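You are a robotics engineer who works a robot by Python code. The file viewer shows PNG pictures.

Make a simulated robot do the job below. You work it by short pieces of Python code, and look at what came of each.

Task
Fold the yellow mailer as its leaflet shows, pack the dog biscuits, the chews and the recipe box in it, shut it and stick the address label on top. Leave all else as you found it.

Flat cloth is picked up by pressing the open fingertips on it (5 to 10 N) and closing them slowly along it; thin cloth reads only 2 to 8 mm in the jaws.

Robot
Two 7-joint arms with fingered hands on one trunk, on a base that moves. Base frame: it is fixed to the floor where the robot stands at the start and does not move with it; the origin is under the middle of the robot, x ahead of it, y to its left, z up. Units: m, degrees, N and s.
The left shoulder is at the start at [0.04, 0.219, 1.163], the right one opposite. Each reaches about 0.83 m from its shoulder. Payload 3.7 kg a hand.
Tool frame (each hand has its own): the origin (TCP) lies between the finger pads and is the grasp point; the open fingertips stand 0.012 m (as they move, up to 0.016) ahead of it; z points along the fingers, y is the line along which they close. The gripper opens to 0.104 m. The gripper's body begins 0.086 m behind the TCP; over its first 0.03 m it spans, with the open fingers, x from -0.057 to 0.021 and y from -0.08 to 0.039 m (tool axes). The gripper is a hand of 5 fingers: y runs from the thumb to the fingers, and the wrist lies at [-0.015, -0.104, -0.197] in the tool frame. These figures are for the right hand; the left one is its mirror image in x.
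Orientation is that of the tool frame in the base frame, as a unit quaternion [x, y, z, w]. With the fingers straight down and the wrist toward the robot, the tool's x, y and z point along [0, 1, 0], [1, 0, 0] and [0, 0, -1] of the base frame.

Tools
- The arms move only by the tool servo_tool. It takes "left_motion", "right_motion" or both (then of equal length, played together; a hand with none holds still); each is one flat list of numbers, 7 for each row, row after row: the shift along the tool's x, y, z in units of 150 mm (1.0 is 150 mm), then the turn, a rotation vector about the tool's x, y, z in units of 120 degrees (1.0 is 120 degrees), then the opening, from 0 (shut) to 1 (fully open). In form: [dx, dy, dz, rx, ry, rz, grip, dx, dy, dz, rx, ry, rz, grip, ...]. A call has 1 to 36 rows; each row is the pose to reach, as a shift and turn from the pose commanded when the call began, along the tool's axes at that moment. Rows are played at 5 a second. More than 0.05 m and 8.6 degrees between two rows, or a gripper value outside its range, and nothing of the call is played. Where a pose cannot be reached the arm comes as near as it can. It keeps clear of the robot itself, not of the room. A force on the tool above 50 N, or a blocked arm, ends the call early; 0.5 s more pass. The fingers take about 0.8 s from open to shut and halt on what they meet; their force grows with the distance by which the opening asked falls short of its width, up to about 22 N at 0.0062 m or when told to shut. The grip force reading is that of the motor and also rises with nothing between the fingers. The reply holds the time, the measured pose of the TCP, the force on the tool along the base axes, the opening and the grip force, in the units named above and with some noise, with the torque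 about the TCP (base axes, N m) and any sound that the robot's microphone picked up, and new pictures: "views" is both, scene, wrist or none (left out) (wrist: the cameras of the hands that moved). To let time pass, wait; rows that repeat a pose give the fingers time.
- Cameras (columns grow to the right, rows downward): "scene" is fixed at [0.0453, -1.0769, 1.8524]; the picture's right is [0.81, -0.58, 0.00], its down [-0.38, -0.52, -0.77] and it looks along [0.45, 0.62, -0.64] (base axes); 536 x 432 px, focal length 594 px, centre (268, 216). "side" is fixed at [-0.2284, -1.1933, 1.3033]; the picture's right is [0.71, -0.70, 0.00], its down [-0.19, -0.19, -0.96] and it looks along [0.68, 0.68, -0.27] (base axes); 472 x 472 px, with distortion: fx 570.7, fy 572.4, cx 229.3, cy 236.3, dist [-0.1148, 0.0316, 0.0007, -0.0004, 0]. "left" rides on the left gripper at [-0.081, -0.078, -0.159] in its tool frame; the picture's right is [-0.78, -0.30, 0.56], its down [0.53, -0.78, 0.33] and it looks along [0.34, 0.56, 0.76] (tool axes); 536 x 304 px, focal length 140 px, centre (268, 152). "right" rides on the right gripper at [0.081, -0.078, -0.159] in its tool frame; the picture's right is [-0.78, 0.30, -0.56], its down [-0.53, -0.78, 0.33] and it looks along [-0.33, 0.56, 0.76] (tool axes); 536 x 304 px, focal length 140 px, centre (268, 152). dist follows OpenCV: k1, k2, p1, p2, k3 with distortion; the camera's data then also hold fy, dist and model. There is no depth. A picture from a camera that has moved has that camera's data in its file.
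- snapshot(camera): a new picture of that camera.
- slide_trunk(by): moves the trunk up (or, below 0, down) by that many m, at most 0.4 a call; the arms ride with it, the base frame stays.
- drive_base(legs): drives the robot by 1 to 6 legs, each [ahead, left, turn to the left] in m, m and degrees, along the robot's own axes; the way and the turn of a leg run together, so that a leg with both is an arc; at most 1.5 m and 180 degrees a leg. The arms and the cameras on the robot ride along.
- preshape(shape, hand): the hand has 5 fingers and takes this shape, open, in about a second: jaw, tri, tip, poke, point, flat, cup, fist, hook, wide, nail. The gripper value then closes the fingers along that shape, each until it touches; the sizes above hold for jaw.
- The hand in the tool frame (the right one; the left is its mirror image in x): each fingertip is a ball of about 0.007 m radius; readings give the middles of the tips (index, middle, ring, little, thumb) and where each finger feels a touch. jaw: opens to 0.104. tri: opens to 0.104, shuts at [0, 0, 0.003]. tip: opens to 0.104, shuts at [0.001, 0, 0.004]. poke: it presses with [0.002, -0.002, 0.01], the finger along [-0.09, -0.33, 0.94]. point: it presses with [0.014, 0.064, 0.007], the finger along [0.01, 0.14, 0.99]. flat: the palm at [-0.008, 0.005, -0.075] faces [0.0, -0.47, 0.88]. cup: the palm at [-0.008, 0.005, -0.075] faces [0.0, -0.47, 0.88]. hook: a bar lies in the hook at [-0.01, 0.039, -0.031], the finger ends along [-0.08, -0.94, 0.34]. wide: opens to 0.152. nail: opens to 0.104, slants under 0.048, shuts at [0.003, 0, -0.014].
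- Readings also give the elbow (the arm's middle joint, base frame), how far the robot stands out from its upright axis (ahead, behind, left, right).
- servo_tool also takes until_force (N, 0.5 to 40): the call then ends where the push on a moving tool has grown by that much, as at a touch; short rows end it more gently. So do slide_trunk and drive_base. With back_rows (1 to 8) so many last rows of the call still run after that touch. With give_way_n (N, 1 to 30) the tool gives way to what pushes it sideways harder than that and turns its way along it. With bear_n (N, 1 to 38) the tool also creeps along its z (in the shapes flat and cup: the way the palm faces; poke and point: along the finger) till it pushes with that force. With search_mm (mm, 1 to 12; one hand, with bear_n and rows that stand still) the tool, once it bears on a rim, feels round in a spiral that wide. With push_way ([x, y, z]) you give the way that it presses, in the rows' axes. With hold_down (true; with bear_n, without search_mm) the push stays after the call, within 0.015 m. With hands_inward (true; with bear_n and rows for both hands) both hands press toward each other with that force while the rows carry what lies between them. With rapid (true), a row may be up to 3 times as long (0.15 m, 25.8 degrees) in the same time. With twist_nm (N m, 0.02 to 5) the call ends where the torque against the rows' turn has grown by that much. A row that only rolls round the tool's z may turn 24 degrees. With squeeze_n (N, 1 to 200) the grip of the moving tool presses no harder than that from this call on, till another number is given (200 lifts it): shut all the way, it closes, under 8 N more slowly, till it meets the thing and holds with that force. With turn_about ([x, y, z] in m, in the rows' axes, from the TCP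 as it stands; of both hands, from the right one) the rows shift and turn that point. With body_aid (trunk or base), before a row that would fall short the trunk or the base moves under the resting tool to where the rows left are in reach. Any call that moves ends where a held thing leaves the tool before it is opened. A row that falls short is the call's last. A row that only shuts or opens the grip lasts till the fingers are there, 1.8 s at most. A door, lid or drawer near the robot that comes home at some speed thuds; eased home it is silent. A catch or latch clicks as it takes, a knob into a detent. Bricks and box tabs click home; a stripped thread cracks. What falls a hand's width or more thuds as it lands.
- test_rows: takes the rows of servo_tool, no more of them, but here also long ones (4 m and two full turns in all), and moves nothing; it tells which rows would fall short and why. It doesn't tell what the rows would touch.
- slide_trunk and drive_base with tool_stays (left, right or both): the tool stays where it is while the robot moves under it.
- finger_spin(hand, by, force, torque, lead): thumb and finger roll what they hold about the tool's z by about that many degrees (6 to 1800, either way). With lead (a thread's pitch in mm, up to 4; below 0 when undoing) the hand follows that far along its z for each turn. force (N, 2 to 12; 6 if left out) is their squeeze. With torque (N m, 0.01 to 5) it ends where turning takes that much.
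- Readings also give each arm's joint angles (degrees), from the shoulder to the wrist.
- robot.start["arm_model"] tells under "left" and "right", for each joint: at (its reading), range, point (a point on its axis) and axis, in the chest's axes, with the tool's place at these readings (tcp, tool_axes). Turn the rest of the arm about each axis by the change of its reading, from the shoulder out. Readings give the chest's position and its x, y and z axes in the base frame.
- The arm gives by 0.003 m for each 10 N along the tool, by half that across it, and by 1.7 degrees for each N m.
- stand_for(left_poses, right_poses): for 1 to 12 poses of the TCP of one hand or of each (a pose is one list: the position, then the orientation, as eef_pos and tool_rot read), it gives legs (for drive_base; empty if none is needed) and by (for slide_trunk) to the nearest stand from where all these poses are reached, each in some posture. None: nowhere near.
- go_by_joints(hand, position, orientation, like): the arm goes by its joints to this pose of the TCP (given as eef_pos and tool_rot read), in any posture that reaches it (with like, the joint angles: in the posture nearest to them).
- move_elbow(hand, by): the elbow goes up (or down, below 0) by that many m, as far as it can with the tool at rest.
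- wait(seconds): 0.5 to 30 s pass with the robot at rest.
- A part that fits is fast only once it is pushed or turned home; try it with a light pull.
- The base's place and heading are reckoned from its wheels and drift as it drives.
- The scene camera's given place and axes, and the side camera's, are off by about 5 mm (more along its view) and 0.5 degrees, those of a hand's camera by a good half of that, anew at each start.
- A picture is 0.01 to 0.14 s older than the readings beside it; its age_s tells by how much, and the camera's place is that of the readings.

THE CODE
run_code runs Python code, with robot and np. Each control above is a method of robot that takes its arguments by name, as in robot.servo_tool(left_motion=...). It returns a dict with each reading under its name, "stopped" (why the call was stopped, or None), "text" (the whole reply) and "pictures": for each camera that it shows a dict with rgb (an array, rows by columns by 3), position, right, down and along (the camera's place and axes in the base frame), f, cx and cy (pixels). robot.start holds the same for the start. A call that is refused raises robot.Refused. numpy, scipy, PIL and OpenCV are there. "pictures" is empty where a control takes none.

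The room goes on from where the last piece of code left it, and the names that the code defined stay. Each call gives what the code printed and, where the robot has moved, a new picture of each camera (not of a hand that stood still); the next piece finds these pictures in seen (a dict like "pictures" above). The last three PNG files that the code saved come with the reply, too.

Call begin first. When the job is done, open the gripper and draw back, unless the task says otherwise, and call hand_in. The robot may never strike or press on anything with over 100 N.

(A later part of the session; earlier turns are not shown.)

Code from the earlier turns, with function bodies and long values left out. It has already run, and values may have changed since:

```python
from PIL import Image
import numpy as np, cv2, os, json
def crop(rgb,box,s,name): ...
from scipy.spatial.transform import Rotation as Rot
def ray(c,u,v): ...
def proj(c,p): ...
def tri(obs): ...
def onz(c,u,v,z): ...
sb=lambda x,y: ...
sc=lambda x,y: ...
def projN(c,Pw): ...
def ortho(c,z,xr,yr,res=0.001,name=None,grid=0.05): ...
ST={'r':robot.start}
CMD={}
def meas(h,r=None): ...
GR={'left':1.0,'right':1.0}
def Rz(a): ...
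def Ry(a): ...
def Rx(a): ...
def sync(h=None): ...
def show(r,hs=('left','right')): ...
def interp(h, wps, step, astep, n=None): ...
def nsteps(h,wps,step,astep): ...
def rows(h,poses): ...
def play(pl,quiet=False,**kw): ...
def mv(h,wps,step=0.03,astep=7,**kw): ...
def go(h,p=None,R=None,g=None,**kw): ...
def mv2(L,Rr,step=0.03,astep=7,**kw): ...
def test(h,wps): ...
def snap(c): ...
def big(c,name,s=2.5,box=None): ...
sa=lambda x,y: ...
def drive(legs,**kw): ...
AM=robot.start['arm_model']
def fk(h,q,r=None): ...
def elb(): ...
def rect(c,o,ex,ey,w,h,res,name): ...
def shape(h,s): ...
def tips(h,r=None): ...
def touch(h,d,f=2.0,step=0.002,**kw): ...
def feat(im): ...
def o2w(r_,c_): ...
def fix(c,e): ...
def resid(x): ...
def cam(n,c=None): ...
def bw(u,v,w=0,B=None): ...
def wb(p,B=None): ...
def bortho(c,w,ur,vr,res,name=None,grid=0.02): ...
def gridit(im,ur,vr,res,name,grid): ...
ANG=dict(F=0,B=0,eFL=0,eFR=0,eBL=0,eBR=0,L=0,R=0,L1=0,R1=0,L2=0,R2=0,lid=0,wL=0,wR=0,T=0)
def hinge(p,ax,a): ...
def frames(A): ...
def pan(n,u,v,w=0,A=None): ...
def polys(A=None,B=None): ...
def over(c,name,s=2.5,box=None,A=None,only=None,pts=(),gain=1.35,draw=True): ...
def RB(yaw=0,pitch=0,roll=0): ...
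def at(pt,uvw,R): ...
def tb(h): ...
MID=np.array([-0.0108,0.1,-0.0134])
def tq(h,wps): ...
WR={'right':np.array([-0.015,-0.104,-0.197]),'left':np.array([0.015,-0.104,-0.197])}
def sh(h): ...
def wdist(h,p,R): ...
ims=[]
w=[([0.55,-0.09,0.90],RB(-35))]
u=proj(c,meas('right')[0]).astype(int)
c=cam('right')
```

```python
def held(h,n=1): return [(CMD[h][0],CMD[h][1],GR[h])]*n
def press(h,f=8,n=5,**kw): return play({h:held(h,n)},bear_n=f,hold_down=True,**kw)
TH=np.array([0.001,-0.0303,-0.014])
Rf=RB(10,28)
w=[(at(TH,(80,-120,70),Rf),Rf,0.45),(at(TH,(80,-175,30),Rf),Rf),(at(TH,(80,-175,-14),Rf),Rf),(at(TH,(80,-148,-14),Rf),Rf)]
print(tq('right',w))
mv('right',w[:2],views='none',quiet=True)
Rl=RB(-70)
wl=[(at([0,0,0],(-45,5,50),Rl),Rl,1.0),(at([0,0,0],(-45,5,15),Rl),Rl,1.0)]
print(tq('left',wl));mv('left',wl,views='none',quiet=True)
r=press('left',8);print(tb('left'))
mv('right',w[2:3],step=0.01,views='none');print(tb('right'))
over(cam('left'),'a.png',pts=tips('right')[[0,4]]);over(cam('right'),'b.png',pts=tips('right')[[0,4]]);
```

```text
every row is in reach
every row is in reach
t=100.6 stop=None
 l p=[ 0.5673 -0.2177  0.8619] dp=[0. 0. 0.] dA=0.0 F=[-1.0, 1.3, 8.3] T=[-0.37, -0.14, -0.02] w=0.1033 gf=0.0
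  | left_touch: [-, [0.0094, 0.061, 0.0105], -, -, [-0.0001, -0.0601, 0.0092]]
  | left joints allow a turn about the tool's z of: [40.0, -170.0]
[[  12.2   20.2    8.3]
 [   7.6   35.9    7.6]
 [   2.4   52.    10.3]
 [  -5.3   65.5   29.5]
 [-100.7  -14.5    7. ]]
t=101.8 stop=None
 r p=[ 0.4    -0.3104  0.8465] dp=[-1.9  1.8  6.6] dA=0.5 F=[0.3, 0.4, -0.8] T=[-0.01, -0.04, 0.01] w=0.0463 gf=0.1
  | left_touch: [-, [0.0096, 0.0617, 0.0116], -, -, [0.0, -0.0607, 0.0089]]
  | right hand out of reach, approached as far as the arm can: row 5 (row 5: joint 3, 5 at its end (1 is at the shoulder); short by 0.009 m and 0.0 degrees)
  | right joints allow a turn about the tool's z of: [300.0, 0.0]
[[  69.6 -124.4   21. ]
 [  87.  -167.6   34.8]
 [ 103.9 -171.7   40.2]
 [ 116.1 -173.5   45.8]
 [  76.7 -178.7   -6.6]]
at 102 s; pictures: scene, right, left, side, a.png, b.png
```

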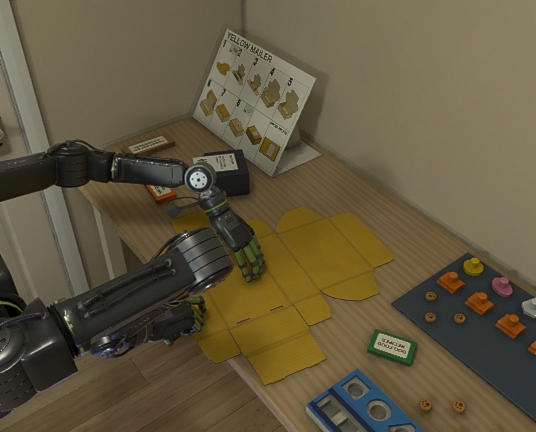

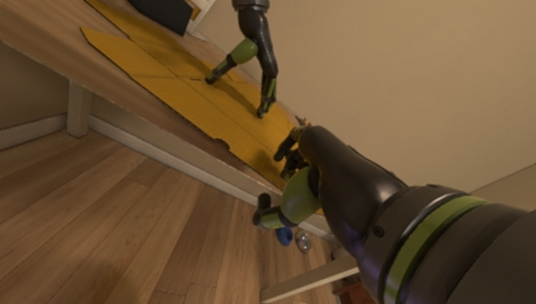

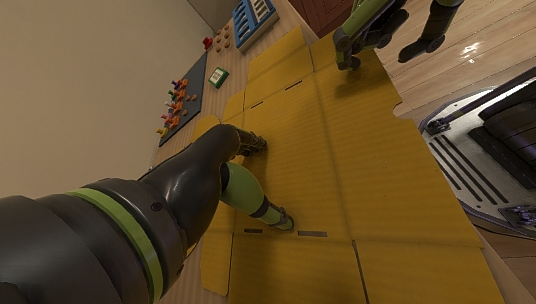

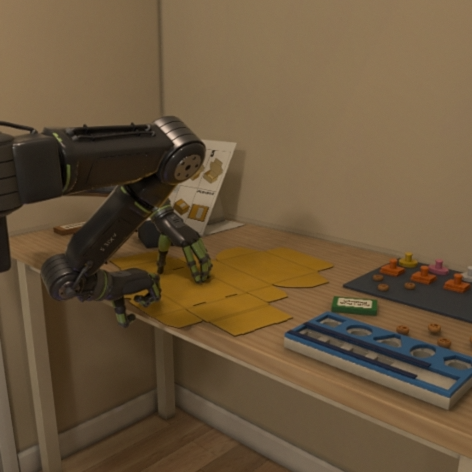

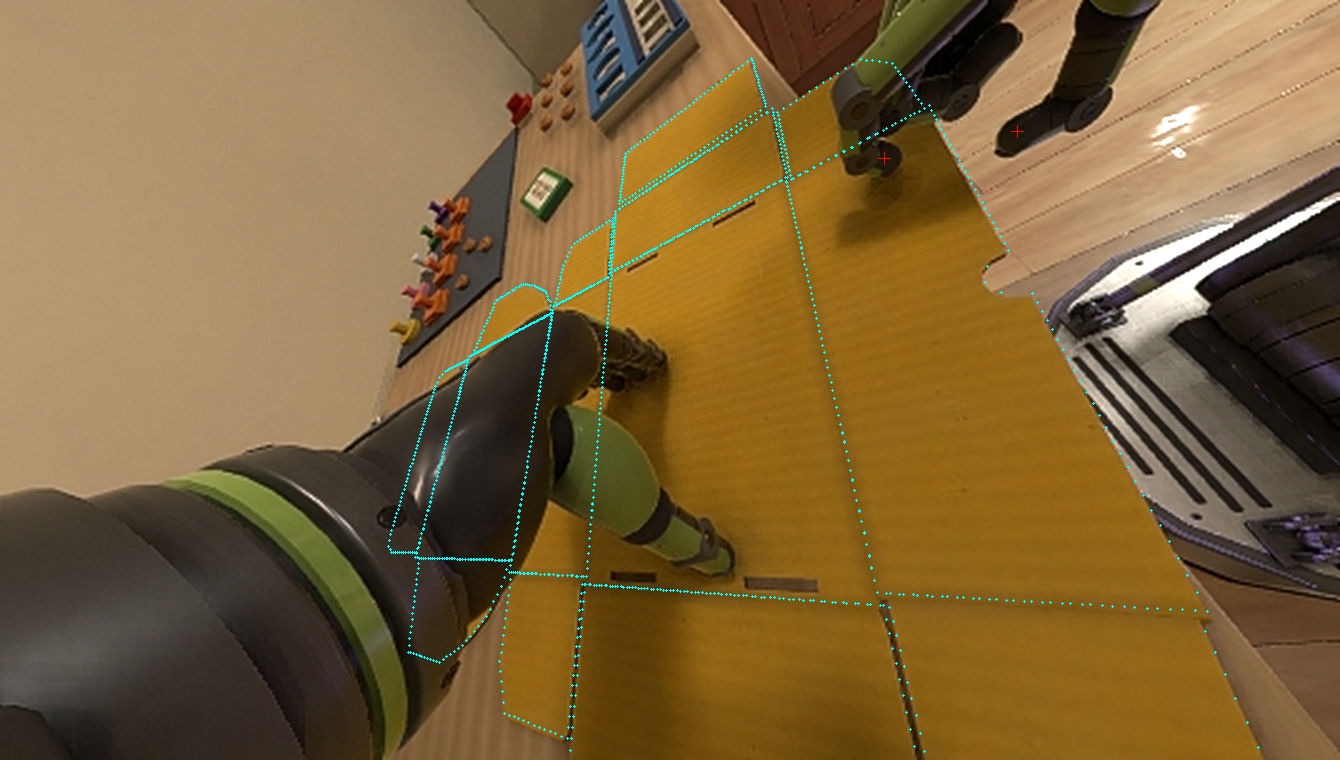

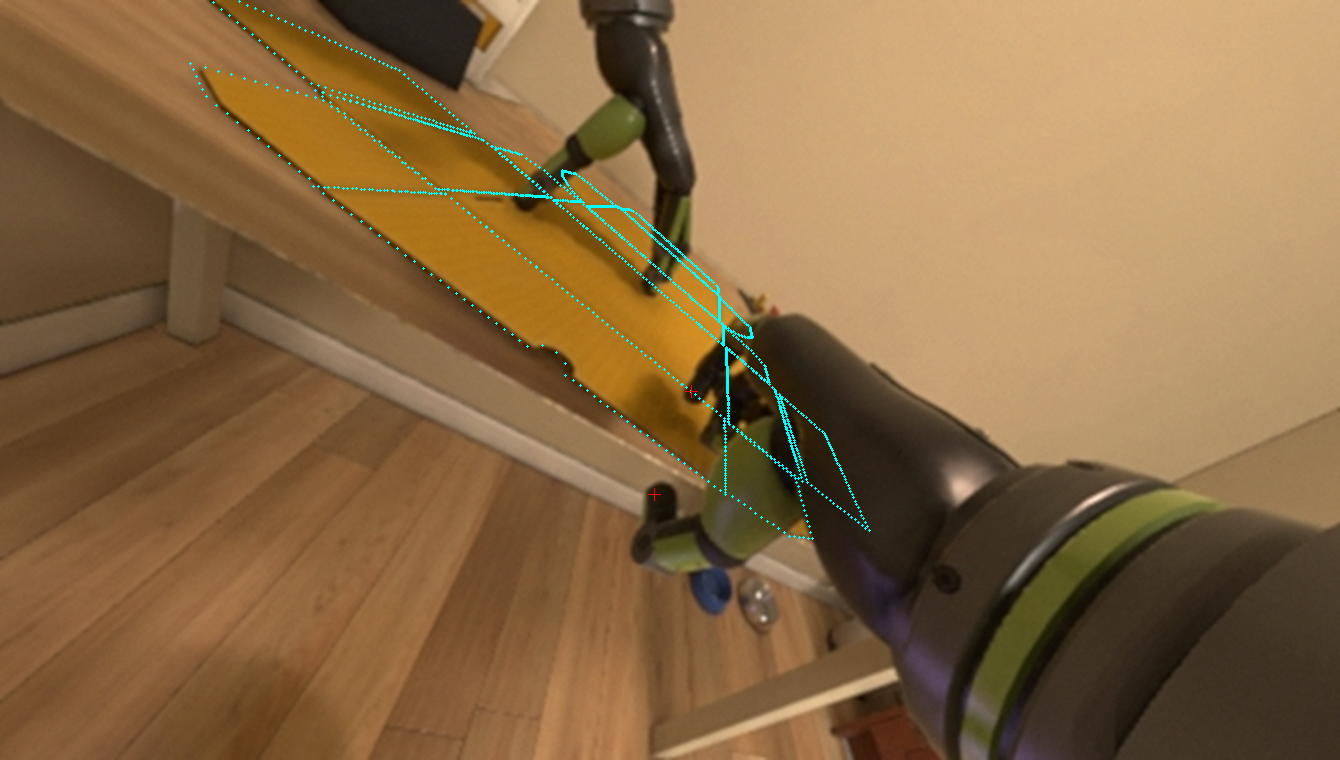

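```python
elb();sync('right')
def arcF(th,rho,u,off=9):
    t=np.radians(th);return (u,-77-rho*np.cos(t)-off*np.sin(t),rho*np.sin(t)-off*np.cos(t))
for yw in(10,25,35):
    Rf=RB(yw,28)
    w=[(at(TH,(80,-175,-14),Rf),Rf),(at(TH,(80,-148,-14),Rf),Rf)]+[(at(TH,arcF(t,68,80),Rf),Rf) for t in(20,45,70,95,120)]
    print(yw,tq('right',w))
```

```text
elbows [0.321, 0.0644, 1.0934] [0.3582, -0.4613, 1.1913] 
 qL [70.1, 22.6, -78.5, 63.7, 99.6, -56.7, -48.9] qR [93.0, -0.9, -146.7, 125.2, -164.4, 101.3, -26.6] trunk [-0.425, 0.046]
10 right hand would fall short: row 2 (row 2: joint 3, 5 at its end (1 is at the shoulder); short by 0.028 m and 1.0 degrees; another posture of the arm reaches the last pose; with body_aid the robot looks for a place from which the rows are in reach)
25 right hand would fall short: row 1, 2, 3, 4, 5, 6, 7 (row 1: joint 3, 5 at its end (1 is at the shoulder); short by 0.009 m and 15.0 degrees; another posture of the arm reaches the last pose; with body_aid the robot looks for a place from which the rows are in reach)
35 right hand would fall short: row 1, 2, 3, 4, 5, 6, 7 (row 1: joint 3, 5 at its end (1 is at the shoulder); short by 0.013 m and 25.0 degrees; another posture of the arm reaches the last pose; with body_aid the robot looks for a place from which the rows are in reach)
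at 102 s; pictures: scene, side
```

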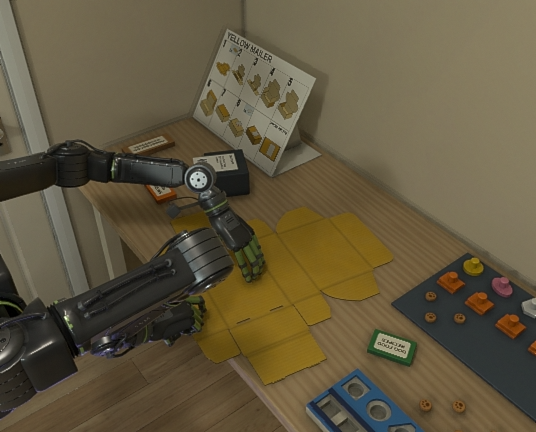

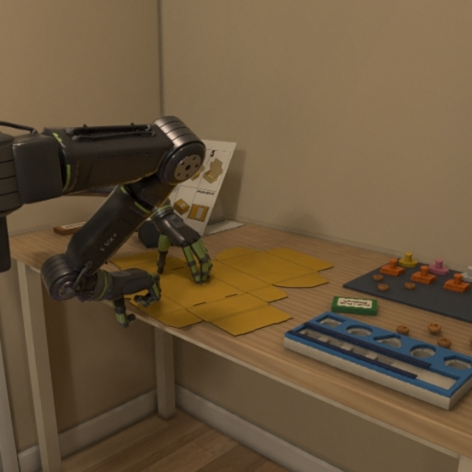

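```python
def rod(a,t):
    K=np.array([[0,-a[2],a[1]],[a[2],0,-a[0]],[-a[1],a[0],0]]);return np.eye(3)+np.sin(t)*K+(1-np.cos(t))*K@K
AX={h:np.array(AM[h]['axis'])/np.linalg.norm(AM[h]['axis'],axis=1)[:,None] for h in AM}
PT={h:np.array(AM[h]['point']) for h in AM};RG={h:np.array(AM[h]['range']) for h in AM}
def fkj(h,q,C,c):
    m=AM[h];Rm=C.copy();t=c.copy();pts=[];axs=[]
    for i in range(7):
        p=PT[h][i];pts.append(Rm@p+t);axs.append(Rm@AX[h][i]);Ri=rod(AX[h][i],np.radians(q[i]-m['at'][i]));t=t+Rm@(p-Ri@p);Rm=Rm@Ri
    return Rm@np.array(m['tcp'])+t,Rm@np.array(m['tool_axes']).T,np.array(pts),np.array(axs)
def ik(h,p,R,q0,dc=(0,0,0),it=60):
    r=ST['r'];C=np.array(r['chest axes']).T;c=np.array(r['chest position'])+dc;q=np.array(q0,float);Rt=R.as_matrix()
    for _ in range(it):
        x,Rm,pts,ax=fkj(h,q,C,c);e=np.r_[p-x,0.3*Rot.from_matrix(Rt@Rm.T).as_rotvec()]
        if np.linalg.norm(e)<5e-4:break
        J=np.vstack([np.cross(ax,x-pts).T,0.3*ax.T]);dq=np.degrees(J.T@np.linalg.solve(J@J.T+1e-4*np.eye(6),e))
        q=np.clip(q+dq*min(1,25/max(1e-9,abs(dq).max())),RG[h][:,0],RG[h][:,1])
    return q,np.linalg.norm(e),pts
def postures(h,p,R,n=80,dc=(0,0,0),top=8):
    rng=np.random.default_rng(0);out=[]
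    for _ in range(n):
        q,e,pts=ik(h,p,R,rng.uniform(RG[h][:,0],RG[h][:,1])*0.8,dc)
        if e<1e-3 and all(abs(q-o[1]).max()>20 for o in out): out.append((min((q-RG[h][:,0]).min(),(RG[h][:,1]-q).min()),q,pts[3]))
    out.sort(key=lambda o:-o[0])
    for m,q,el in out[:top]: print(' margin %.0f'%m,np.round(q),'elbow',np.round(el,2))
    return out
for yw in(10,35):
    Rf=RB(yw,28);print(yw);postures('right',at(TH,(80,-160,-14),Rf),Rf)
```

```text
10
 margin 22 [ -4.  12. -42. 122. -39. -64.  48.] elbow [ 0.04 -0.53  0.88]
 margin 22 [ -14.   -1.  -31.  122.  142.   52. -148.] elbow [-0.02 -0.46  0.88]
 margin 22 [ 19.  28. -68. 122. -33. -81.  72.] elbow [ 0.15 -0.61  0.92]
 margin 19 [  58.   29. -110.  122.  -16.  -96.  106.] elbow [ 0.28 -0.61  1.04]
 margin 19 [  14.   26.  -62.  122.  145.   77. -113.] elbow [ 0.12 -0.6   0.91]
 margin 16 [-17.  -7. -26. 122. -37. -48.  24.] elbow [-0.03 -0.43  0.89]
 margin 15 [  77.   19. -130.  122.   -3. -100.  127.] elbow [ 0.34 -0.56  1.11]
 margin 8 [ 42.  32. -92. 122. 156.  91. -89.] elbow [ 0.23 -0.63  0.98]
35
 margin 20 [ 48.  43. -96. 124. -22. -60.  87.] elbow [ 0.22 -0.68  1.03]
 margin 20 [ 20.  39. -63. 124. -17. -52.  60.] elbow [ 0.14 -0.66  0.95]
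 margin 20 [-12.   6. -22. 124.   5. -46.  -3.] elbow [-0.   -0.51  0.88]
 margin 20 [  5.  30. -45. 124. -11. -48.  39.] elbow [ 0.08 -0.62  0.91]
 margin 10 [  84.   28. -137.  124.  -21.  -72.  122.] elbow [ 0.32 -0.61  1.15]
 margin 6 [  75.   35. -127.  124.  158.   68.  -69.] elbow [ 0.3  -0.65  1.11]
 margin 3 [  28.   42.  -72.  124.  161.   54. -112.] elbow [ 0.16 -0.67  0.97]
 margin 0 [ -18.  -23.   -4.  124. -162.   53.  135.] elbow [-0.03 -0.35  0.91]
at 102 s; pictures: none, as the robot has not moved
```

```python
for yw,pt,uvw in((0,0,(50,0,30)),(50,0,(100,0,30)),(90,15,(260,0,0)),(90,15,(100,0,100))):
    R=RB(yw,pt);print(yw,pt,uvw);postures('right',at(TH,uvw,R),R,top=5,n=50)
```

```text
0 0 (50, 0, 30)
 margin 40 [  85.   19. -107.   85.   47.  -67.   91.] elbow [ 0.35 -0.56  1.16]
 margin 35 [ 66.  20. -79.  85.  32. -80.  76.] elbow [ 0.32 -0.57  1.07]
 margin 27 [  94.   16. -120.   86. -126.   59.  -82.] elbow [ 0.35 -0.54  1.2 ]
 margin 26 [ 43.   7. -42.  86.   5. -89.  49.] elbow [ 0.27 -0.5   0.97]
 margin 16 [  66.   20.  -79.   86. -148.   80. -104.] elbow [ 0.32 -0.57  1.07]
50 0 (100, 0, 30)
 margin 57 [ 69.  34. -81.  87.  64. -49.  15.] elbow [ 0.3  -0.64  1.1 ]
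 margin 32 [  91.   31. -115.   87.   75.  -30.   26.] elbow [ 0.32 -0.63  1.19]
 margin 30 [ 35.   7. -18.  87.  30. -83. -18.] elbow [ 0.24 -0.51  0.94]
 margin 12 [ 33. -11.   2.  87.  12. -90. -36.] elbow [ 0.23 -0.42  0.94]
 margin 0 [  33.   -7.   -2.   87. -164.   89.  148.] elbow [ 0.23 -0.44  0.94]
90 15 (260, 0, 0)
 margin 51 [ 53.  48. -62.  68. -59.  64.  98.] elbow [ 0.23 -0.7   1.07]
 margin 50 [ 73.  50. -97.  68. -34.  54.  87.] elbow [ 0.25 -0.71  1.13]
 margin 41 [ 42.  41. -38.  68. -77.  74. 103.] elbow [ 0.22 -0.68  1.02]
 margin 32 [ 37.  34. -22.  69.  91. -83. -76.] elbow [ 0.22 -0.65  0.99]
 margin 31 [ 63.  50. -79.  69. 133. -58. -86.] elbow [ 0.24 -0.71  1.1 ]
90 15 (100, 0, 100)
 margin 45 [  88.   37. -102.   78.  -41.   43.  114.] elbow [ 0.31 -0.65  1.18]
 margin 42 [ 57.  30. -48.  78. -85.  69. 130.] elbow [ 0.29 -0.62  1.05]
 margin 39 [ 52.  25. -38.  78.  87. -76. -50.] elbow [ 0.28 -0.6   1.02]
 margin 36 [ 81.  38. -91.  78. 128. -47. -61.] elbow [ 0.3  -0.65  1.15]
 margin 17 [  44.    5.   -6.   78. -120.   98.  123.] elbow [ 0.27 -0.5   0.98]
at 102 s; pictures: none, as the robot has not moved
```

```python
Rf=RB(10,28)
w=[(at(TH,(80,-175,40),Rf),Rf),([0.50,-0.50,1.02],RB(5,15)),([0.55,-0.58,1.12],RB(10,25))]
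print(tq('right',w));mv('right',w,views='none');elb()
pT=np.array([0.52,-0.56,1.12]);RT=RB(25,28)
o=postures('right',pT,RT,top=8)
```

```text
every row is in reach
t=106.2 stop=None
 r p=[ 0.5532 -0.5777  1.121 ] dp=[3.2 2.3 1. ] dA=0.2 F=[-0.1, 0.5, -0.7] T=[0.02, -0.01, 0.03] w=0.0463 gf=0.1
  | left_touch: [-, [0.0083, 0.062, 0.0113], -, -, [-0.0001, -0.0603, 0.0092]]
  | right joints allow a turn about the tool's z of: [320.0, -20.0]
 elbows [0.322, 0.0617, 1.0903] [0.1425, -0.7749, 1.2531] 
 qL [69.9, 22.4, -78.6, 63.4, 99.4, -56.6, -49.1] qR [125.6, 71.4, -118.8, 115.7, -128.9, 48.3, -118.5] trunk [-0.425, 0.046]
 margin 25 [ 100.   82.  -90.  119. -117.   39. -144.] elbow [ 0.11 -0.79  1.2 ]
 margin 25 [ -34.  102.   39.  119. -118.   31. -136.] elbow [ 0.1  -0.78  1.25]
 margin 25 [ 64.  80. -51. 119.  63. -45.  32.] elbow [ 0.11 -0.79  1.17]
 margin 25 [ 38.  69. -17. 119.  61. -57.  24.] elbow [ 0.13 -0.77  1.11]
 margin 25 [-34. 102.  39. 119.  62. -31.  44.] elbow [ 0.1  -0.78  1.25]
 margin 25 [ 33.  49.   2. 119.  55. -76.  11.] elbow [ 0.17 -0.72  1.03]
 margin 25 [  76.   81.  -64.  119. -117.   43. -146.] elbow [ 0.11 -0.79  1.18]
 margin 25 [101.  82. -92. 119.  63. -39.  37.] elbow [ 0.11 -0.79  1.2 ]
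at 106 s; pictures: scene, right, side
```

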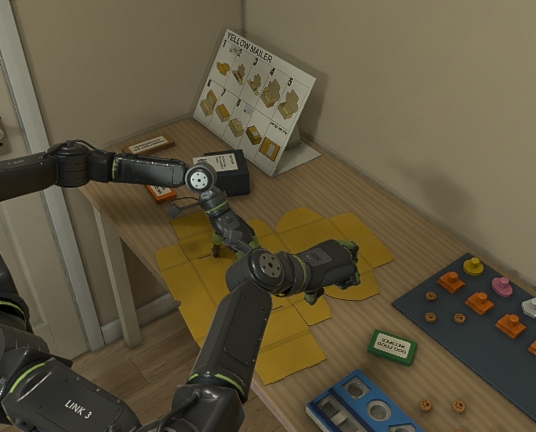

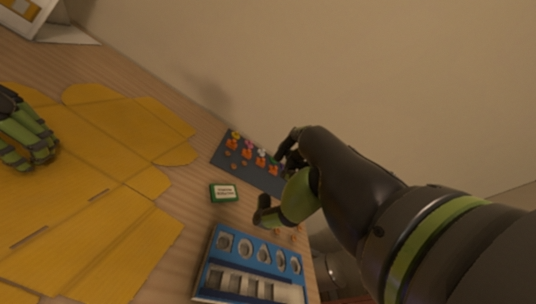

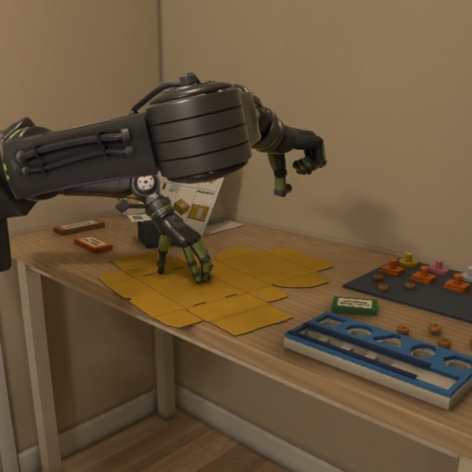

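```python
def gbj(h,p,R,like):
    r=robot.go_by_joints(hand=h,position=[float(x) for x in p],orientation=[float(x) for x in R.as_quat()],like=[float(x) for x in like]);ST['r']=r;sync(h);show(r,(h,));elb();return r
try: gbj('right',pT,RT,[64,80,-51,119,63,-45,32])
except robot.Refused as e: print(e)
for yw in(10,25):
    Rf=RB(yw,28)
    w=[(at(TH,(80,-175,60),Rf),Rf),(at(TH,(80,-175,-14),Rf),Rf),(at(TH,(80,-148,-14),Rf),Rf)]+[(at(TH,arcF(t,68,80),Rf),Rf) for t in(20,45,70,95,120)]
    print(yw,tq('right',w))
```

```text
t=113.0 stop=None
 r p=[ 0.52   -0.5604  1.1197] dp=[0. 0. 0.] dA=0.0 F=[0.9, 0.5, 0.5] T=[-0.02, 0.01, -0.01] w=0.0463 gf=0.0
  | left_touch: [-, [0.0081, 0.062, 0.0122], -, -, -]
 elbows [0.3252, 0.0638, 1.0878] [0.1134, -0.7858, 1.1666] 
 qL [70.6, 22.8, -78.4, 64.2, 99.4, -57.1, -48.1] qR [68.8, 79.4, -53.5, 119.4, 64.4, -46.9, 32.3] trunk [-0.425, 0.046]
10 every row is in reach
25 every row is in reach
at 113 s; pictures: scene, right, side
```

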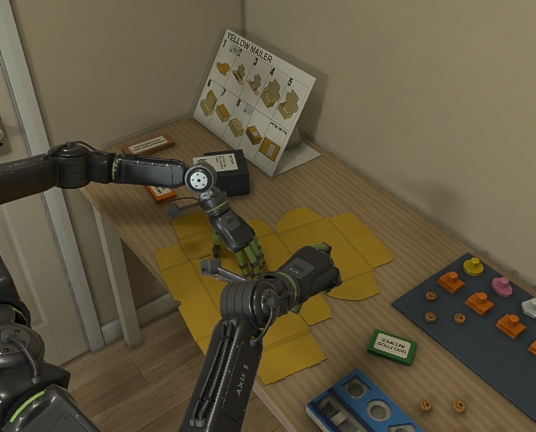

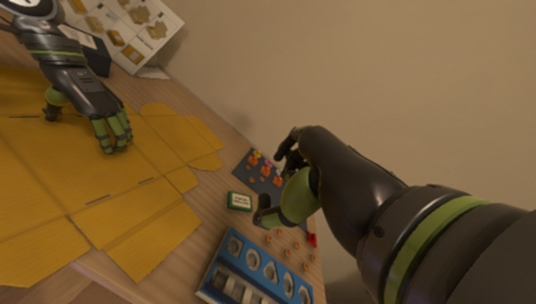

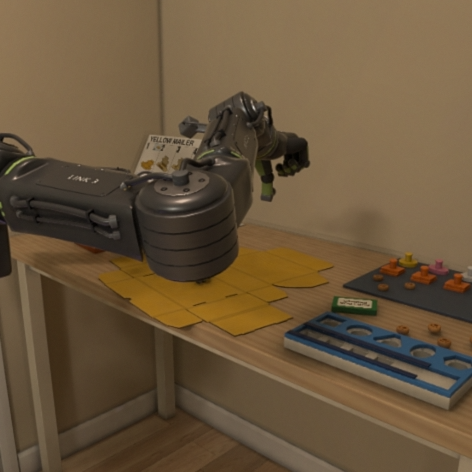

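```python
_play=play
def play(pl,quiet=False,blend=True,**kw):
    r=_play(pl,quiet,**kw)
    if blend:
        for h in pl:
            if np.linalg.norm(r[h+'_contact_force'])<1.8 and (h+'_touch') not in r['text']:
                p,R=meas(h);p0,Ra=CMD[h];CMD[h]=(p0+0.6*(p-p0),Ra*Rot.from_rotvec(0.6*(Ra.inv()*R).as_rotvec()))
    return r
show(ST['r']);print(tb('left'))
sync('left');Rl=RB(-70,1)
mv('left',[(CMD['left'][0]+[0,0,0.012],None),(at([0,0,0],(-45,5,20),Rl),Rl)],step=0.01,views='none',quiet=True)
go('left',at([0,0,0],(-45,5,14),Rl),Rl,views='none',quiet=True)
press('left',9);print(tb('left'))
Rf=RB(15,28)
mv('right',[(at(TH,(80,-175,60),Rf),Rf)],views='none',quiet=True)
mv('right',[(at(TH,(80,-175,-14),Rf),Rf)],step=0.015,views='none',quiet=True)
mv('right',[(at(TH,(80,-148,-14),Rf),Rf)],step=0.006,views='none',until_force=5);print(tb('right'));elb()
over(cam('left'),'a.png',pts=tips('right')[[0,4]],only=['F','floor']);
```

```text
t=113.0 stop=None
 l p=[ 0.5665 -0.2184  0.8635] dp=[-0.8 -0.7  1.6] dA=0.2 F=[-0.2, 2.9, 8.0] T=[-0.44, -0.14, -0.01] w=0.0973 gf=0.1
 r p=[ 0.52   -0.5604  1.1197] dp=[0. 0. 0.] dA=0.0 F=[0.9, 0.5, 0.5] T=[-0.02, 0.01, -0.01] w=0.0463 gf=0.0
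  | left_touch: [-, [0.0081, 0.062, 0.0122], -, -, -]
[[ 13.   19.6   9.7]
 [  8.9  36.    9.4]
 [  3.1  51.4  11.9]
 [ -4.6  64.9  31.1]
 [-98.3 -15.    9.5]]
t=118.9 stop=None
 l p=[ 0.565  -0.2155  0.8631] dp=[0. 0. 0.] dA=0.0 F=[-0.3, 0.5, 8.5] T=[-0.4, -0.13, -0.04] w=0.0973 gf=0.0
  | left_touch: [-, [0.0103, 0.0616, 0.011], -, -, [-0.0002, -0.0602, 0.008]]
  | left joints allow a turn about the tool's z of: [40.0, -180.0]
[[  10.4   17.5    9.7]
 [   5.3   34.3    9. ]
 [   0.6   49.4   11.5]
 [  -7.2   62.9   30.7]
 [-101.   -16.8    8.8]]
t=126.2 stop=None
 r p=[ 0.4307 -0.3145  0.84  ] dp=[ 2.2 -0.9  0.1] dA=0.2 F=[0.0, -0.5, 0.0] T=[-0.02, 0.0, 0.01] w=0.0463 gf=0.1
  | left_touch: [-, [0.0097, 0.0625, 0.0115], -, -, [-0.0025, -0.0607, 0.0084]]
  | right joints allow a turn about the tool's z of: [80.0, -100.0]
[[  66.9  -93.9   14.5]
 [  88.4 -135.2   28.3]
 [ 105.5 -137.7   33.7]
 [ 117.9 -138.3   39.3]
 [  81.5 -146.9  -13.7]]
 elbows [0.322, 0.0688, 1.087] [0.2074, -0.6371, 0.9671] 
 qL [70.1, 22.9, -77.6, 64.0, 99.7, -57.8, -48.9] qR [36.9, 34.2, -83.2, 123.1, -23.7, -81.2, 83.1] trunk [-0.42, 0.051]
at 126 s; pictures: scene, right, left, side, a.png
```

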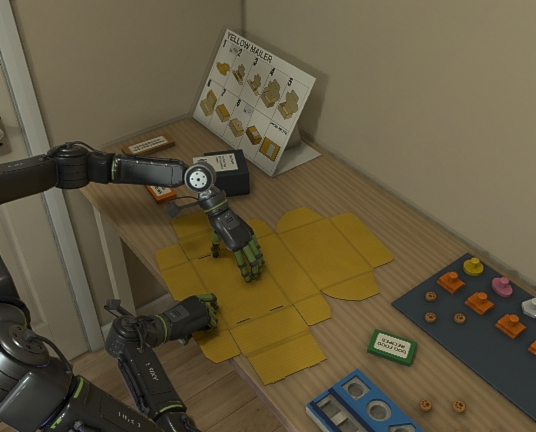

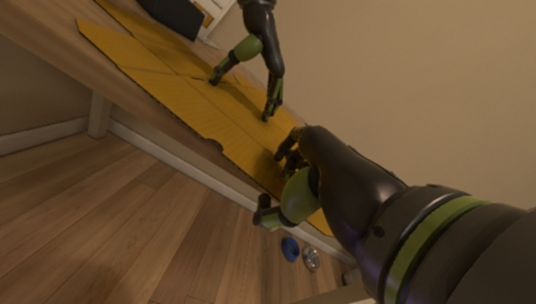

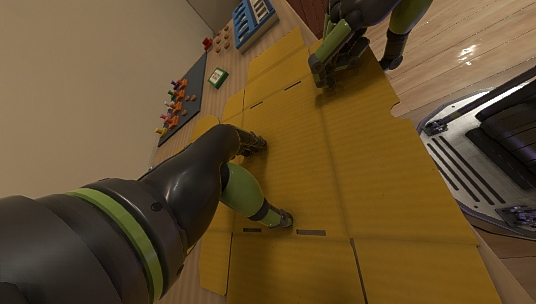

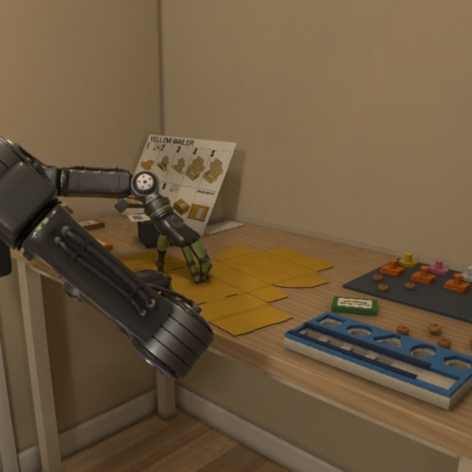

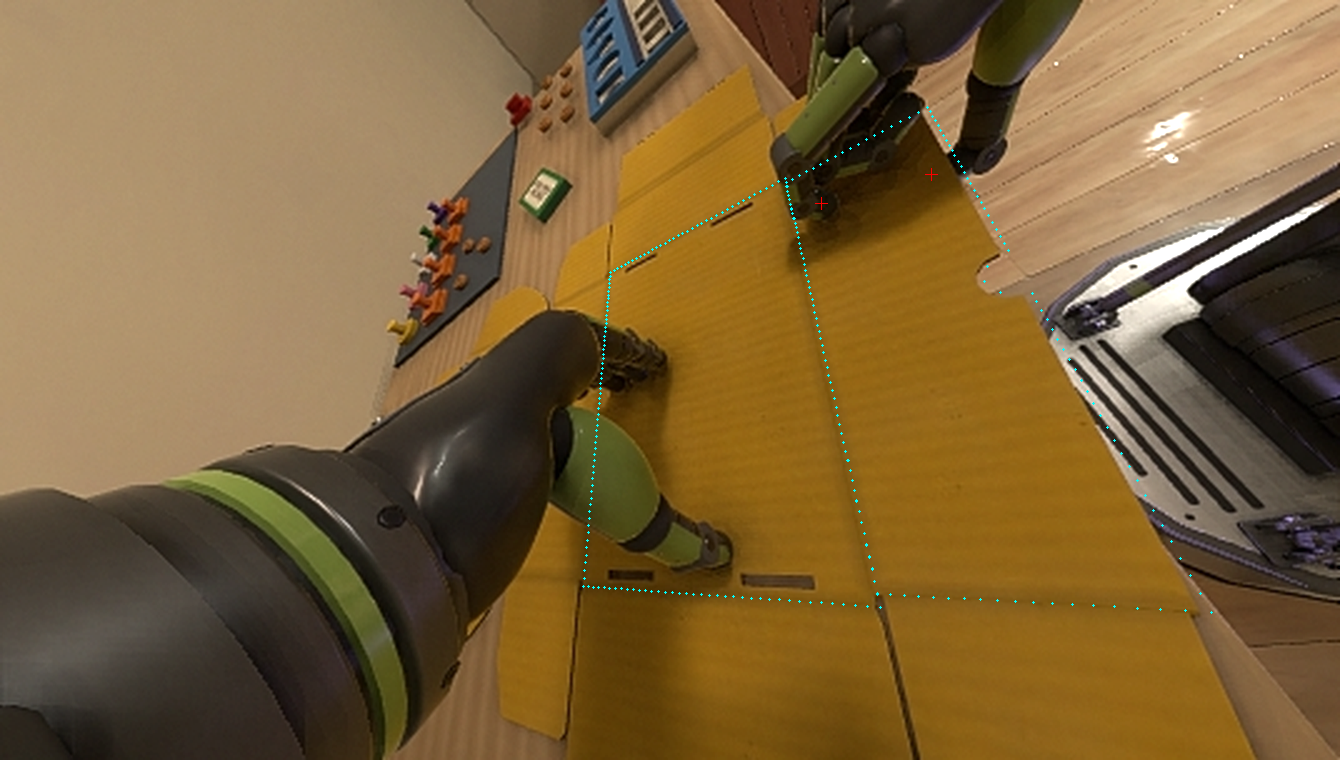

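```python
w=[(at(TH,arcF(t,70,80),Rf),Rf) for t in(0,10,20,30)]
r=mv('right',w,step=0.008,views='none',until_force=10)
w=[(at(TH,arcF(t,rho,80),Rf),Rf) for t,rho in((40,69),(50,68),(60,67))]
r=mv('right',w,step=0.008,views='none',until_force=10);print(tb('right'))
r=robot.wait(seconds=1);show(r)
ANG['F']=60
over(cam('left'),'a.png',pts=tips('right')[[0,4]],only=['F','floor','eFL','eFR']);
```

```text
t=130.5 stop=None
 r p=[ 0.4321 -0.3143  0.8787] dp=[-2.2  0.2 -2.4] dA=0.4 F=[-0.8, -0.6, -4.1] T=[0.0, -0.11, 0.02] w=0.0464 gf=0.0
  | left_touch: [-, [0.0068, 0.0625, 0.0121], -, -, [-0.0041, -0.0631, 0.0082]]
  | right_touch: [-, -, -, -, [0.0009, -0.0272, -0.0174]]
  | right joints allow a turn about the tool's z of: [70.0, -100.0]
t=132.6 stop=None
 r p=[ 0.4565 -0.3184  0.9067] dp=[-1.3 -0.1 -0.7] dA=0.4 F=[-3.6, -1.5, -2.9] T=[0.02, -0.08, 0.05] w=0.0462 gf=0.1
  | left_touch: [-, [0.0067, 0.0604, 0.0122], -, -, [-0.0018, -0.0623, 0.0086]]
  | right_touch: [-, -, -, -, [0.0004, -0.0261, -0.0164]]
  | right joints allow a turn about the tool's z of: [70.0, -90.0]
[[  66.6  -67.7   81.1]
 [  87.8 -109.1   95.2]
 [ 104.9 -111.6  100.6]
 [ 117.2 -112.3  106.3]
 [  81.1 -120.7   54. ]]
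t=133.7 stop=None
 l p=[ 0.5676 -0.215   0.8656] dp=[2.6 0.5 2.5] dA=0.7 F=[3.0, -1.0, 7.6] T=[0.08, -0.03, -0.06] w=0.0950 gf=0.0
 r p=[ 0.4567 -0.3182  0.9066] dp=[-1.1  0.1 -0.8] dA=0.3 F=[-1.7, -0.8, -3.6] T=[0.01, -0.1, -0.01] w=0.0470 gf=0.0
  | left_touch: [-, [0.0057, 0.0608, 0.0108], -, -, [-0.0032, -0.0614, 0.0098]]
  | right_touch: [-, -, -, -, [0.0006, -0.0254, -0.0166]]
at 134 s; pictures: scene, right, side, a.png
```

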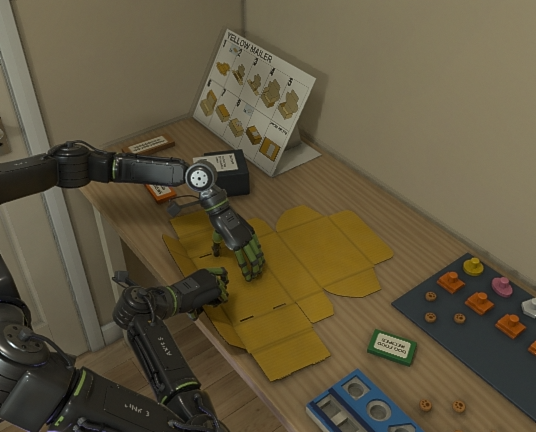

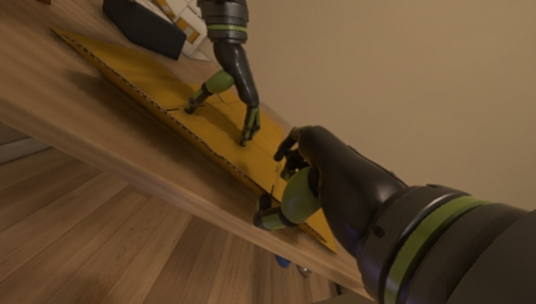

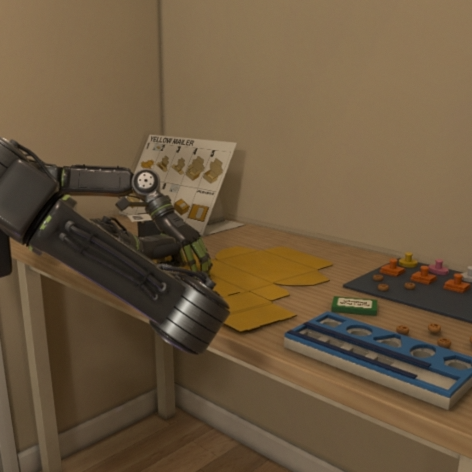

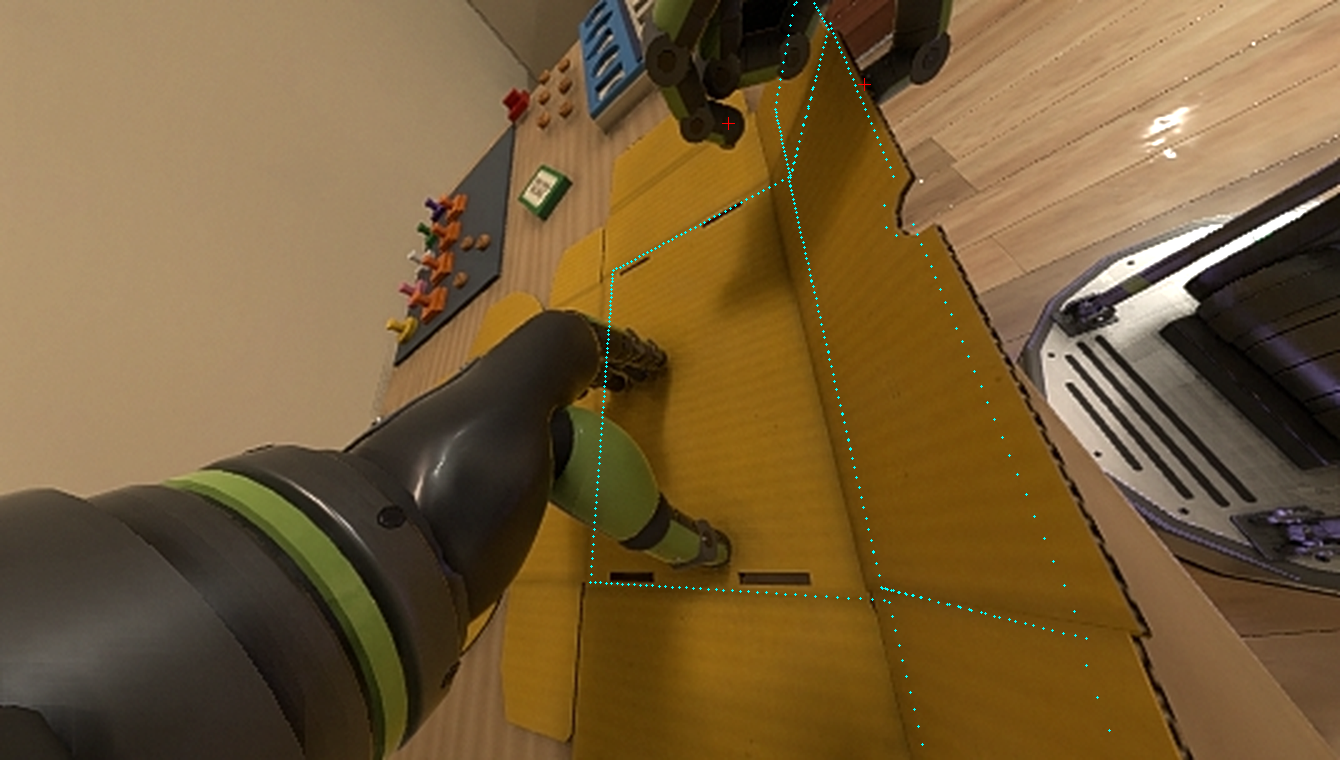

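```python
r=mv('right',[(at(TH,arcF(40,68,80),Rf),Rf),(at(TH,(80,-175,25),Rf),Rf)],step=0.008,views='none')
r=robot.wait(seconds=1);ST['r']=r;show(r)
def shots(ns=('left','right','scene','side')): return {n:cam(n) for n in ns}
C=shots()
def classify(n,c):
    f=cv2.GaussianBlur(c['rgb'].astype(np.float32),(0,0),0.6);s=f.sum(-1)+1
    y=(f[...,0]+f[...,1]-2*f[...,2])/(s+10);rg=(f[...,0]-f[...,1])/s
    return y,rg,s
ims=[]
for n,c in C.items():
    y,rg,s=classify(n,c)
    im=np.stack([np.clip(y*300,0,255),np.clip(rg*1000,0,255),np.clip(s/2,0,255)],-1).astype(np.uint8)
    ims.append(cv2.resize(im,(670,400)))
    for nm,p in(('floor',bw(0.06,0.05)),('lid',bw(0,0.23)),('table',bw(0.24,0.2)),('table2',bw(0.32,-0.03))):
        u=proj(c,p).astype(int)
        if 0<=u[0]<y.shape[1] and 0<=u[1]<y.shape[0]: print(n,nm,round(float(y[u[1],u[0]]),2),round(float(rg[u[1],u[0]]),2),int(s[u[1],u[0]]))
Image.fromarray(np.vstack([np.hstack(ims[:2]),np.hstack(ims[2:])])).save('b.png')
ANG['F']=35
over(C['left'],'a.png',only=['F','floor','eFL','eFR']);
```

```text
t=138.2 stop=None
 r p=[ 0.3998 -0.3094  0.8789] dp=[-2.1 -0.1  0. ] dA=0.3 F=[0.0, -0.5, 0.1] T=[-0.02, 0.0, -0.01] w=0.0461 gf=0.0
  | left_touch: [-, [0.0099, 0.0627, 0.0114], -, -, [-0.0033, -0.0622, 0.0081]]
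  | right joints allow a turn about the tool's z of: [70.0, -110.0]
t=139.3 stop=None
 l p=[ 0.567  -0.2153  0.8632] dp=[2.  0.2 0.1] dA=0.1 F=[0.2, 1.6, 9.9] T=[-0.29, -0.17, 0.0] w=0.0936 gf=0.0
 r p=[ 0.4    -0.3097  0.8789] dp=[-0.6 -0.4  0. ] dA=0.2 F=[-0.4, 0.2, -0.9] T=[0.01, 0.0, 0.02] w=0.0461 gf=0.2
  | left_touch: [-, [0.0097, 0.0617, 0.0112], -, -, [-0.0034, -0.0614, 0.0074]]
left floor 0.72 0.16 234
left lid 0.11 0.03 103
left table 0.36 0.12 243
left table2 0.33 0.11 270
right floor 0.74 0.2 246
right lid 0.39 0.12 74
right table 0.6 0.19 52
right table2 0.07 0.09 79
scene floor 0.69 0.12 234
scene lid 0.68 0.12 243
scene table 0.3 0.08 276
scene table2 0.28 0.07 259
side floor 0.72 0.17 245
side lid 0.71 0.17 255
side table 0.35 0.12 282
side table2 0.35 0.12 269
at 140 s; pictures: scene, right, side, b.png, a.png
```

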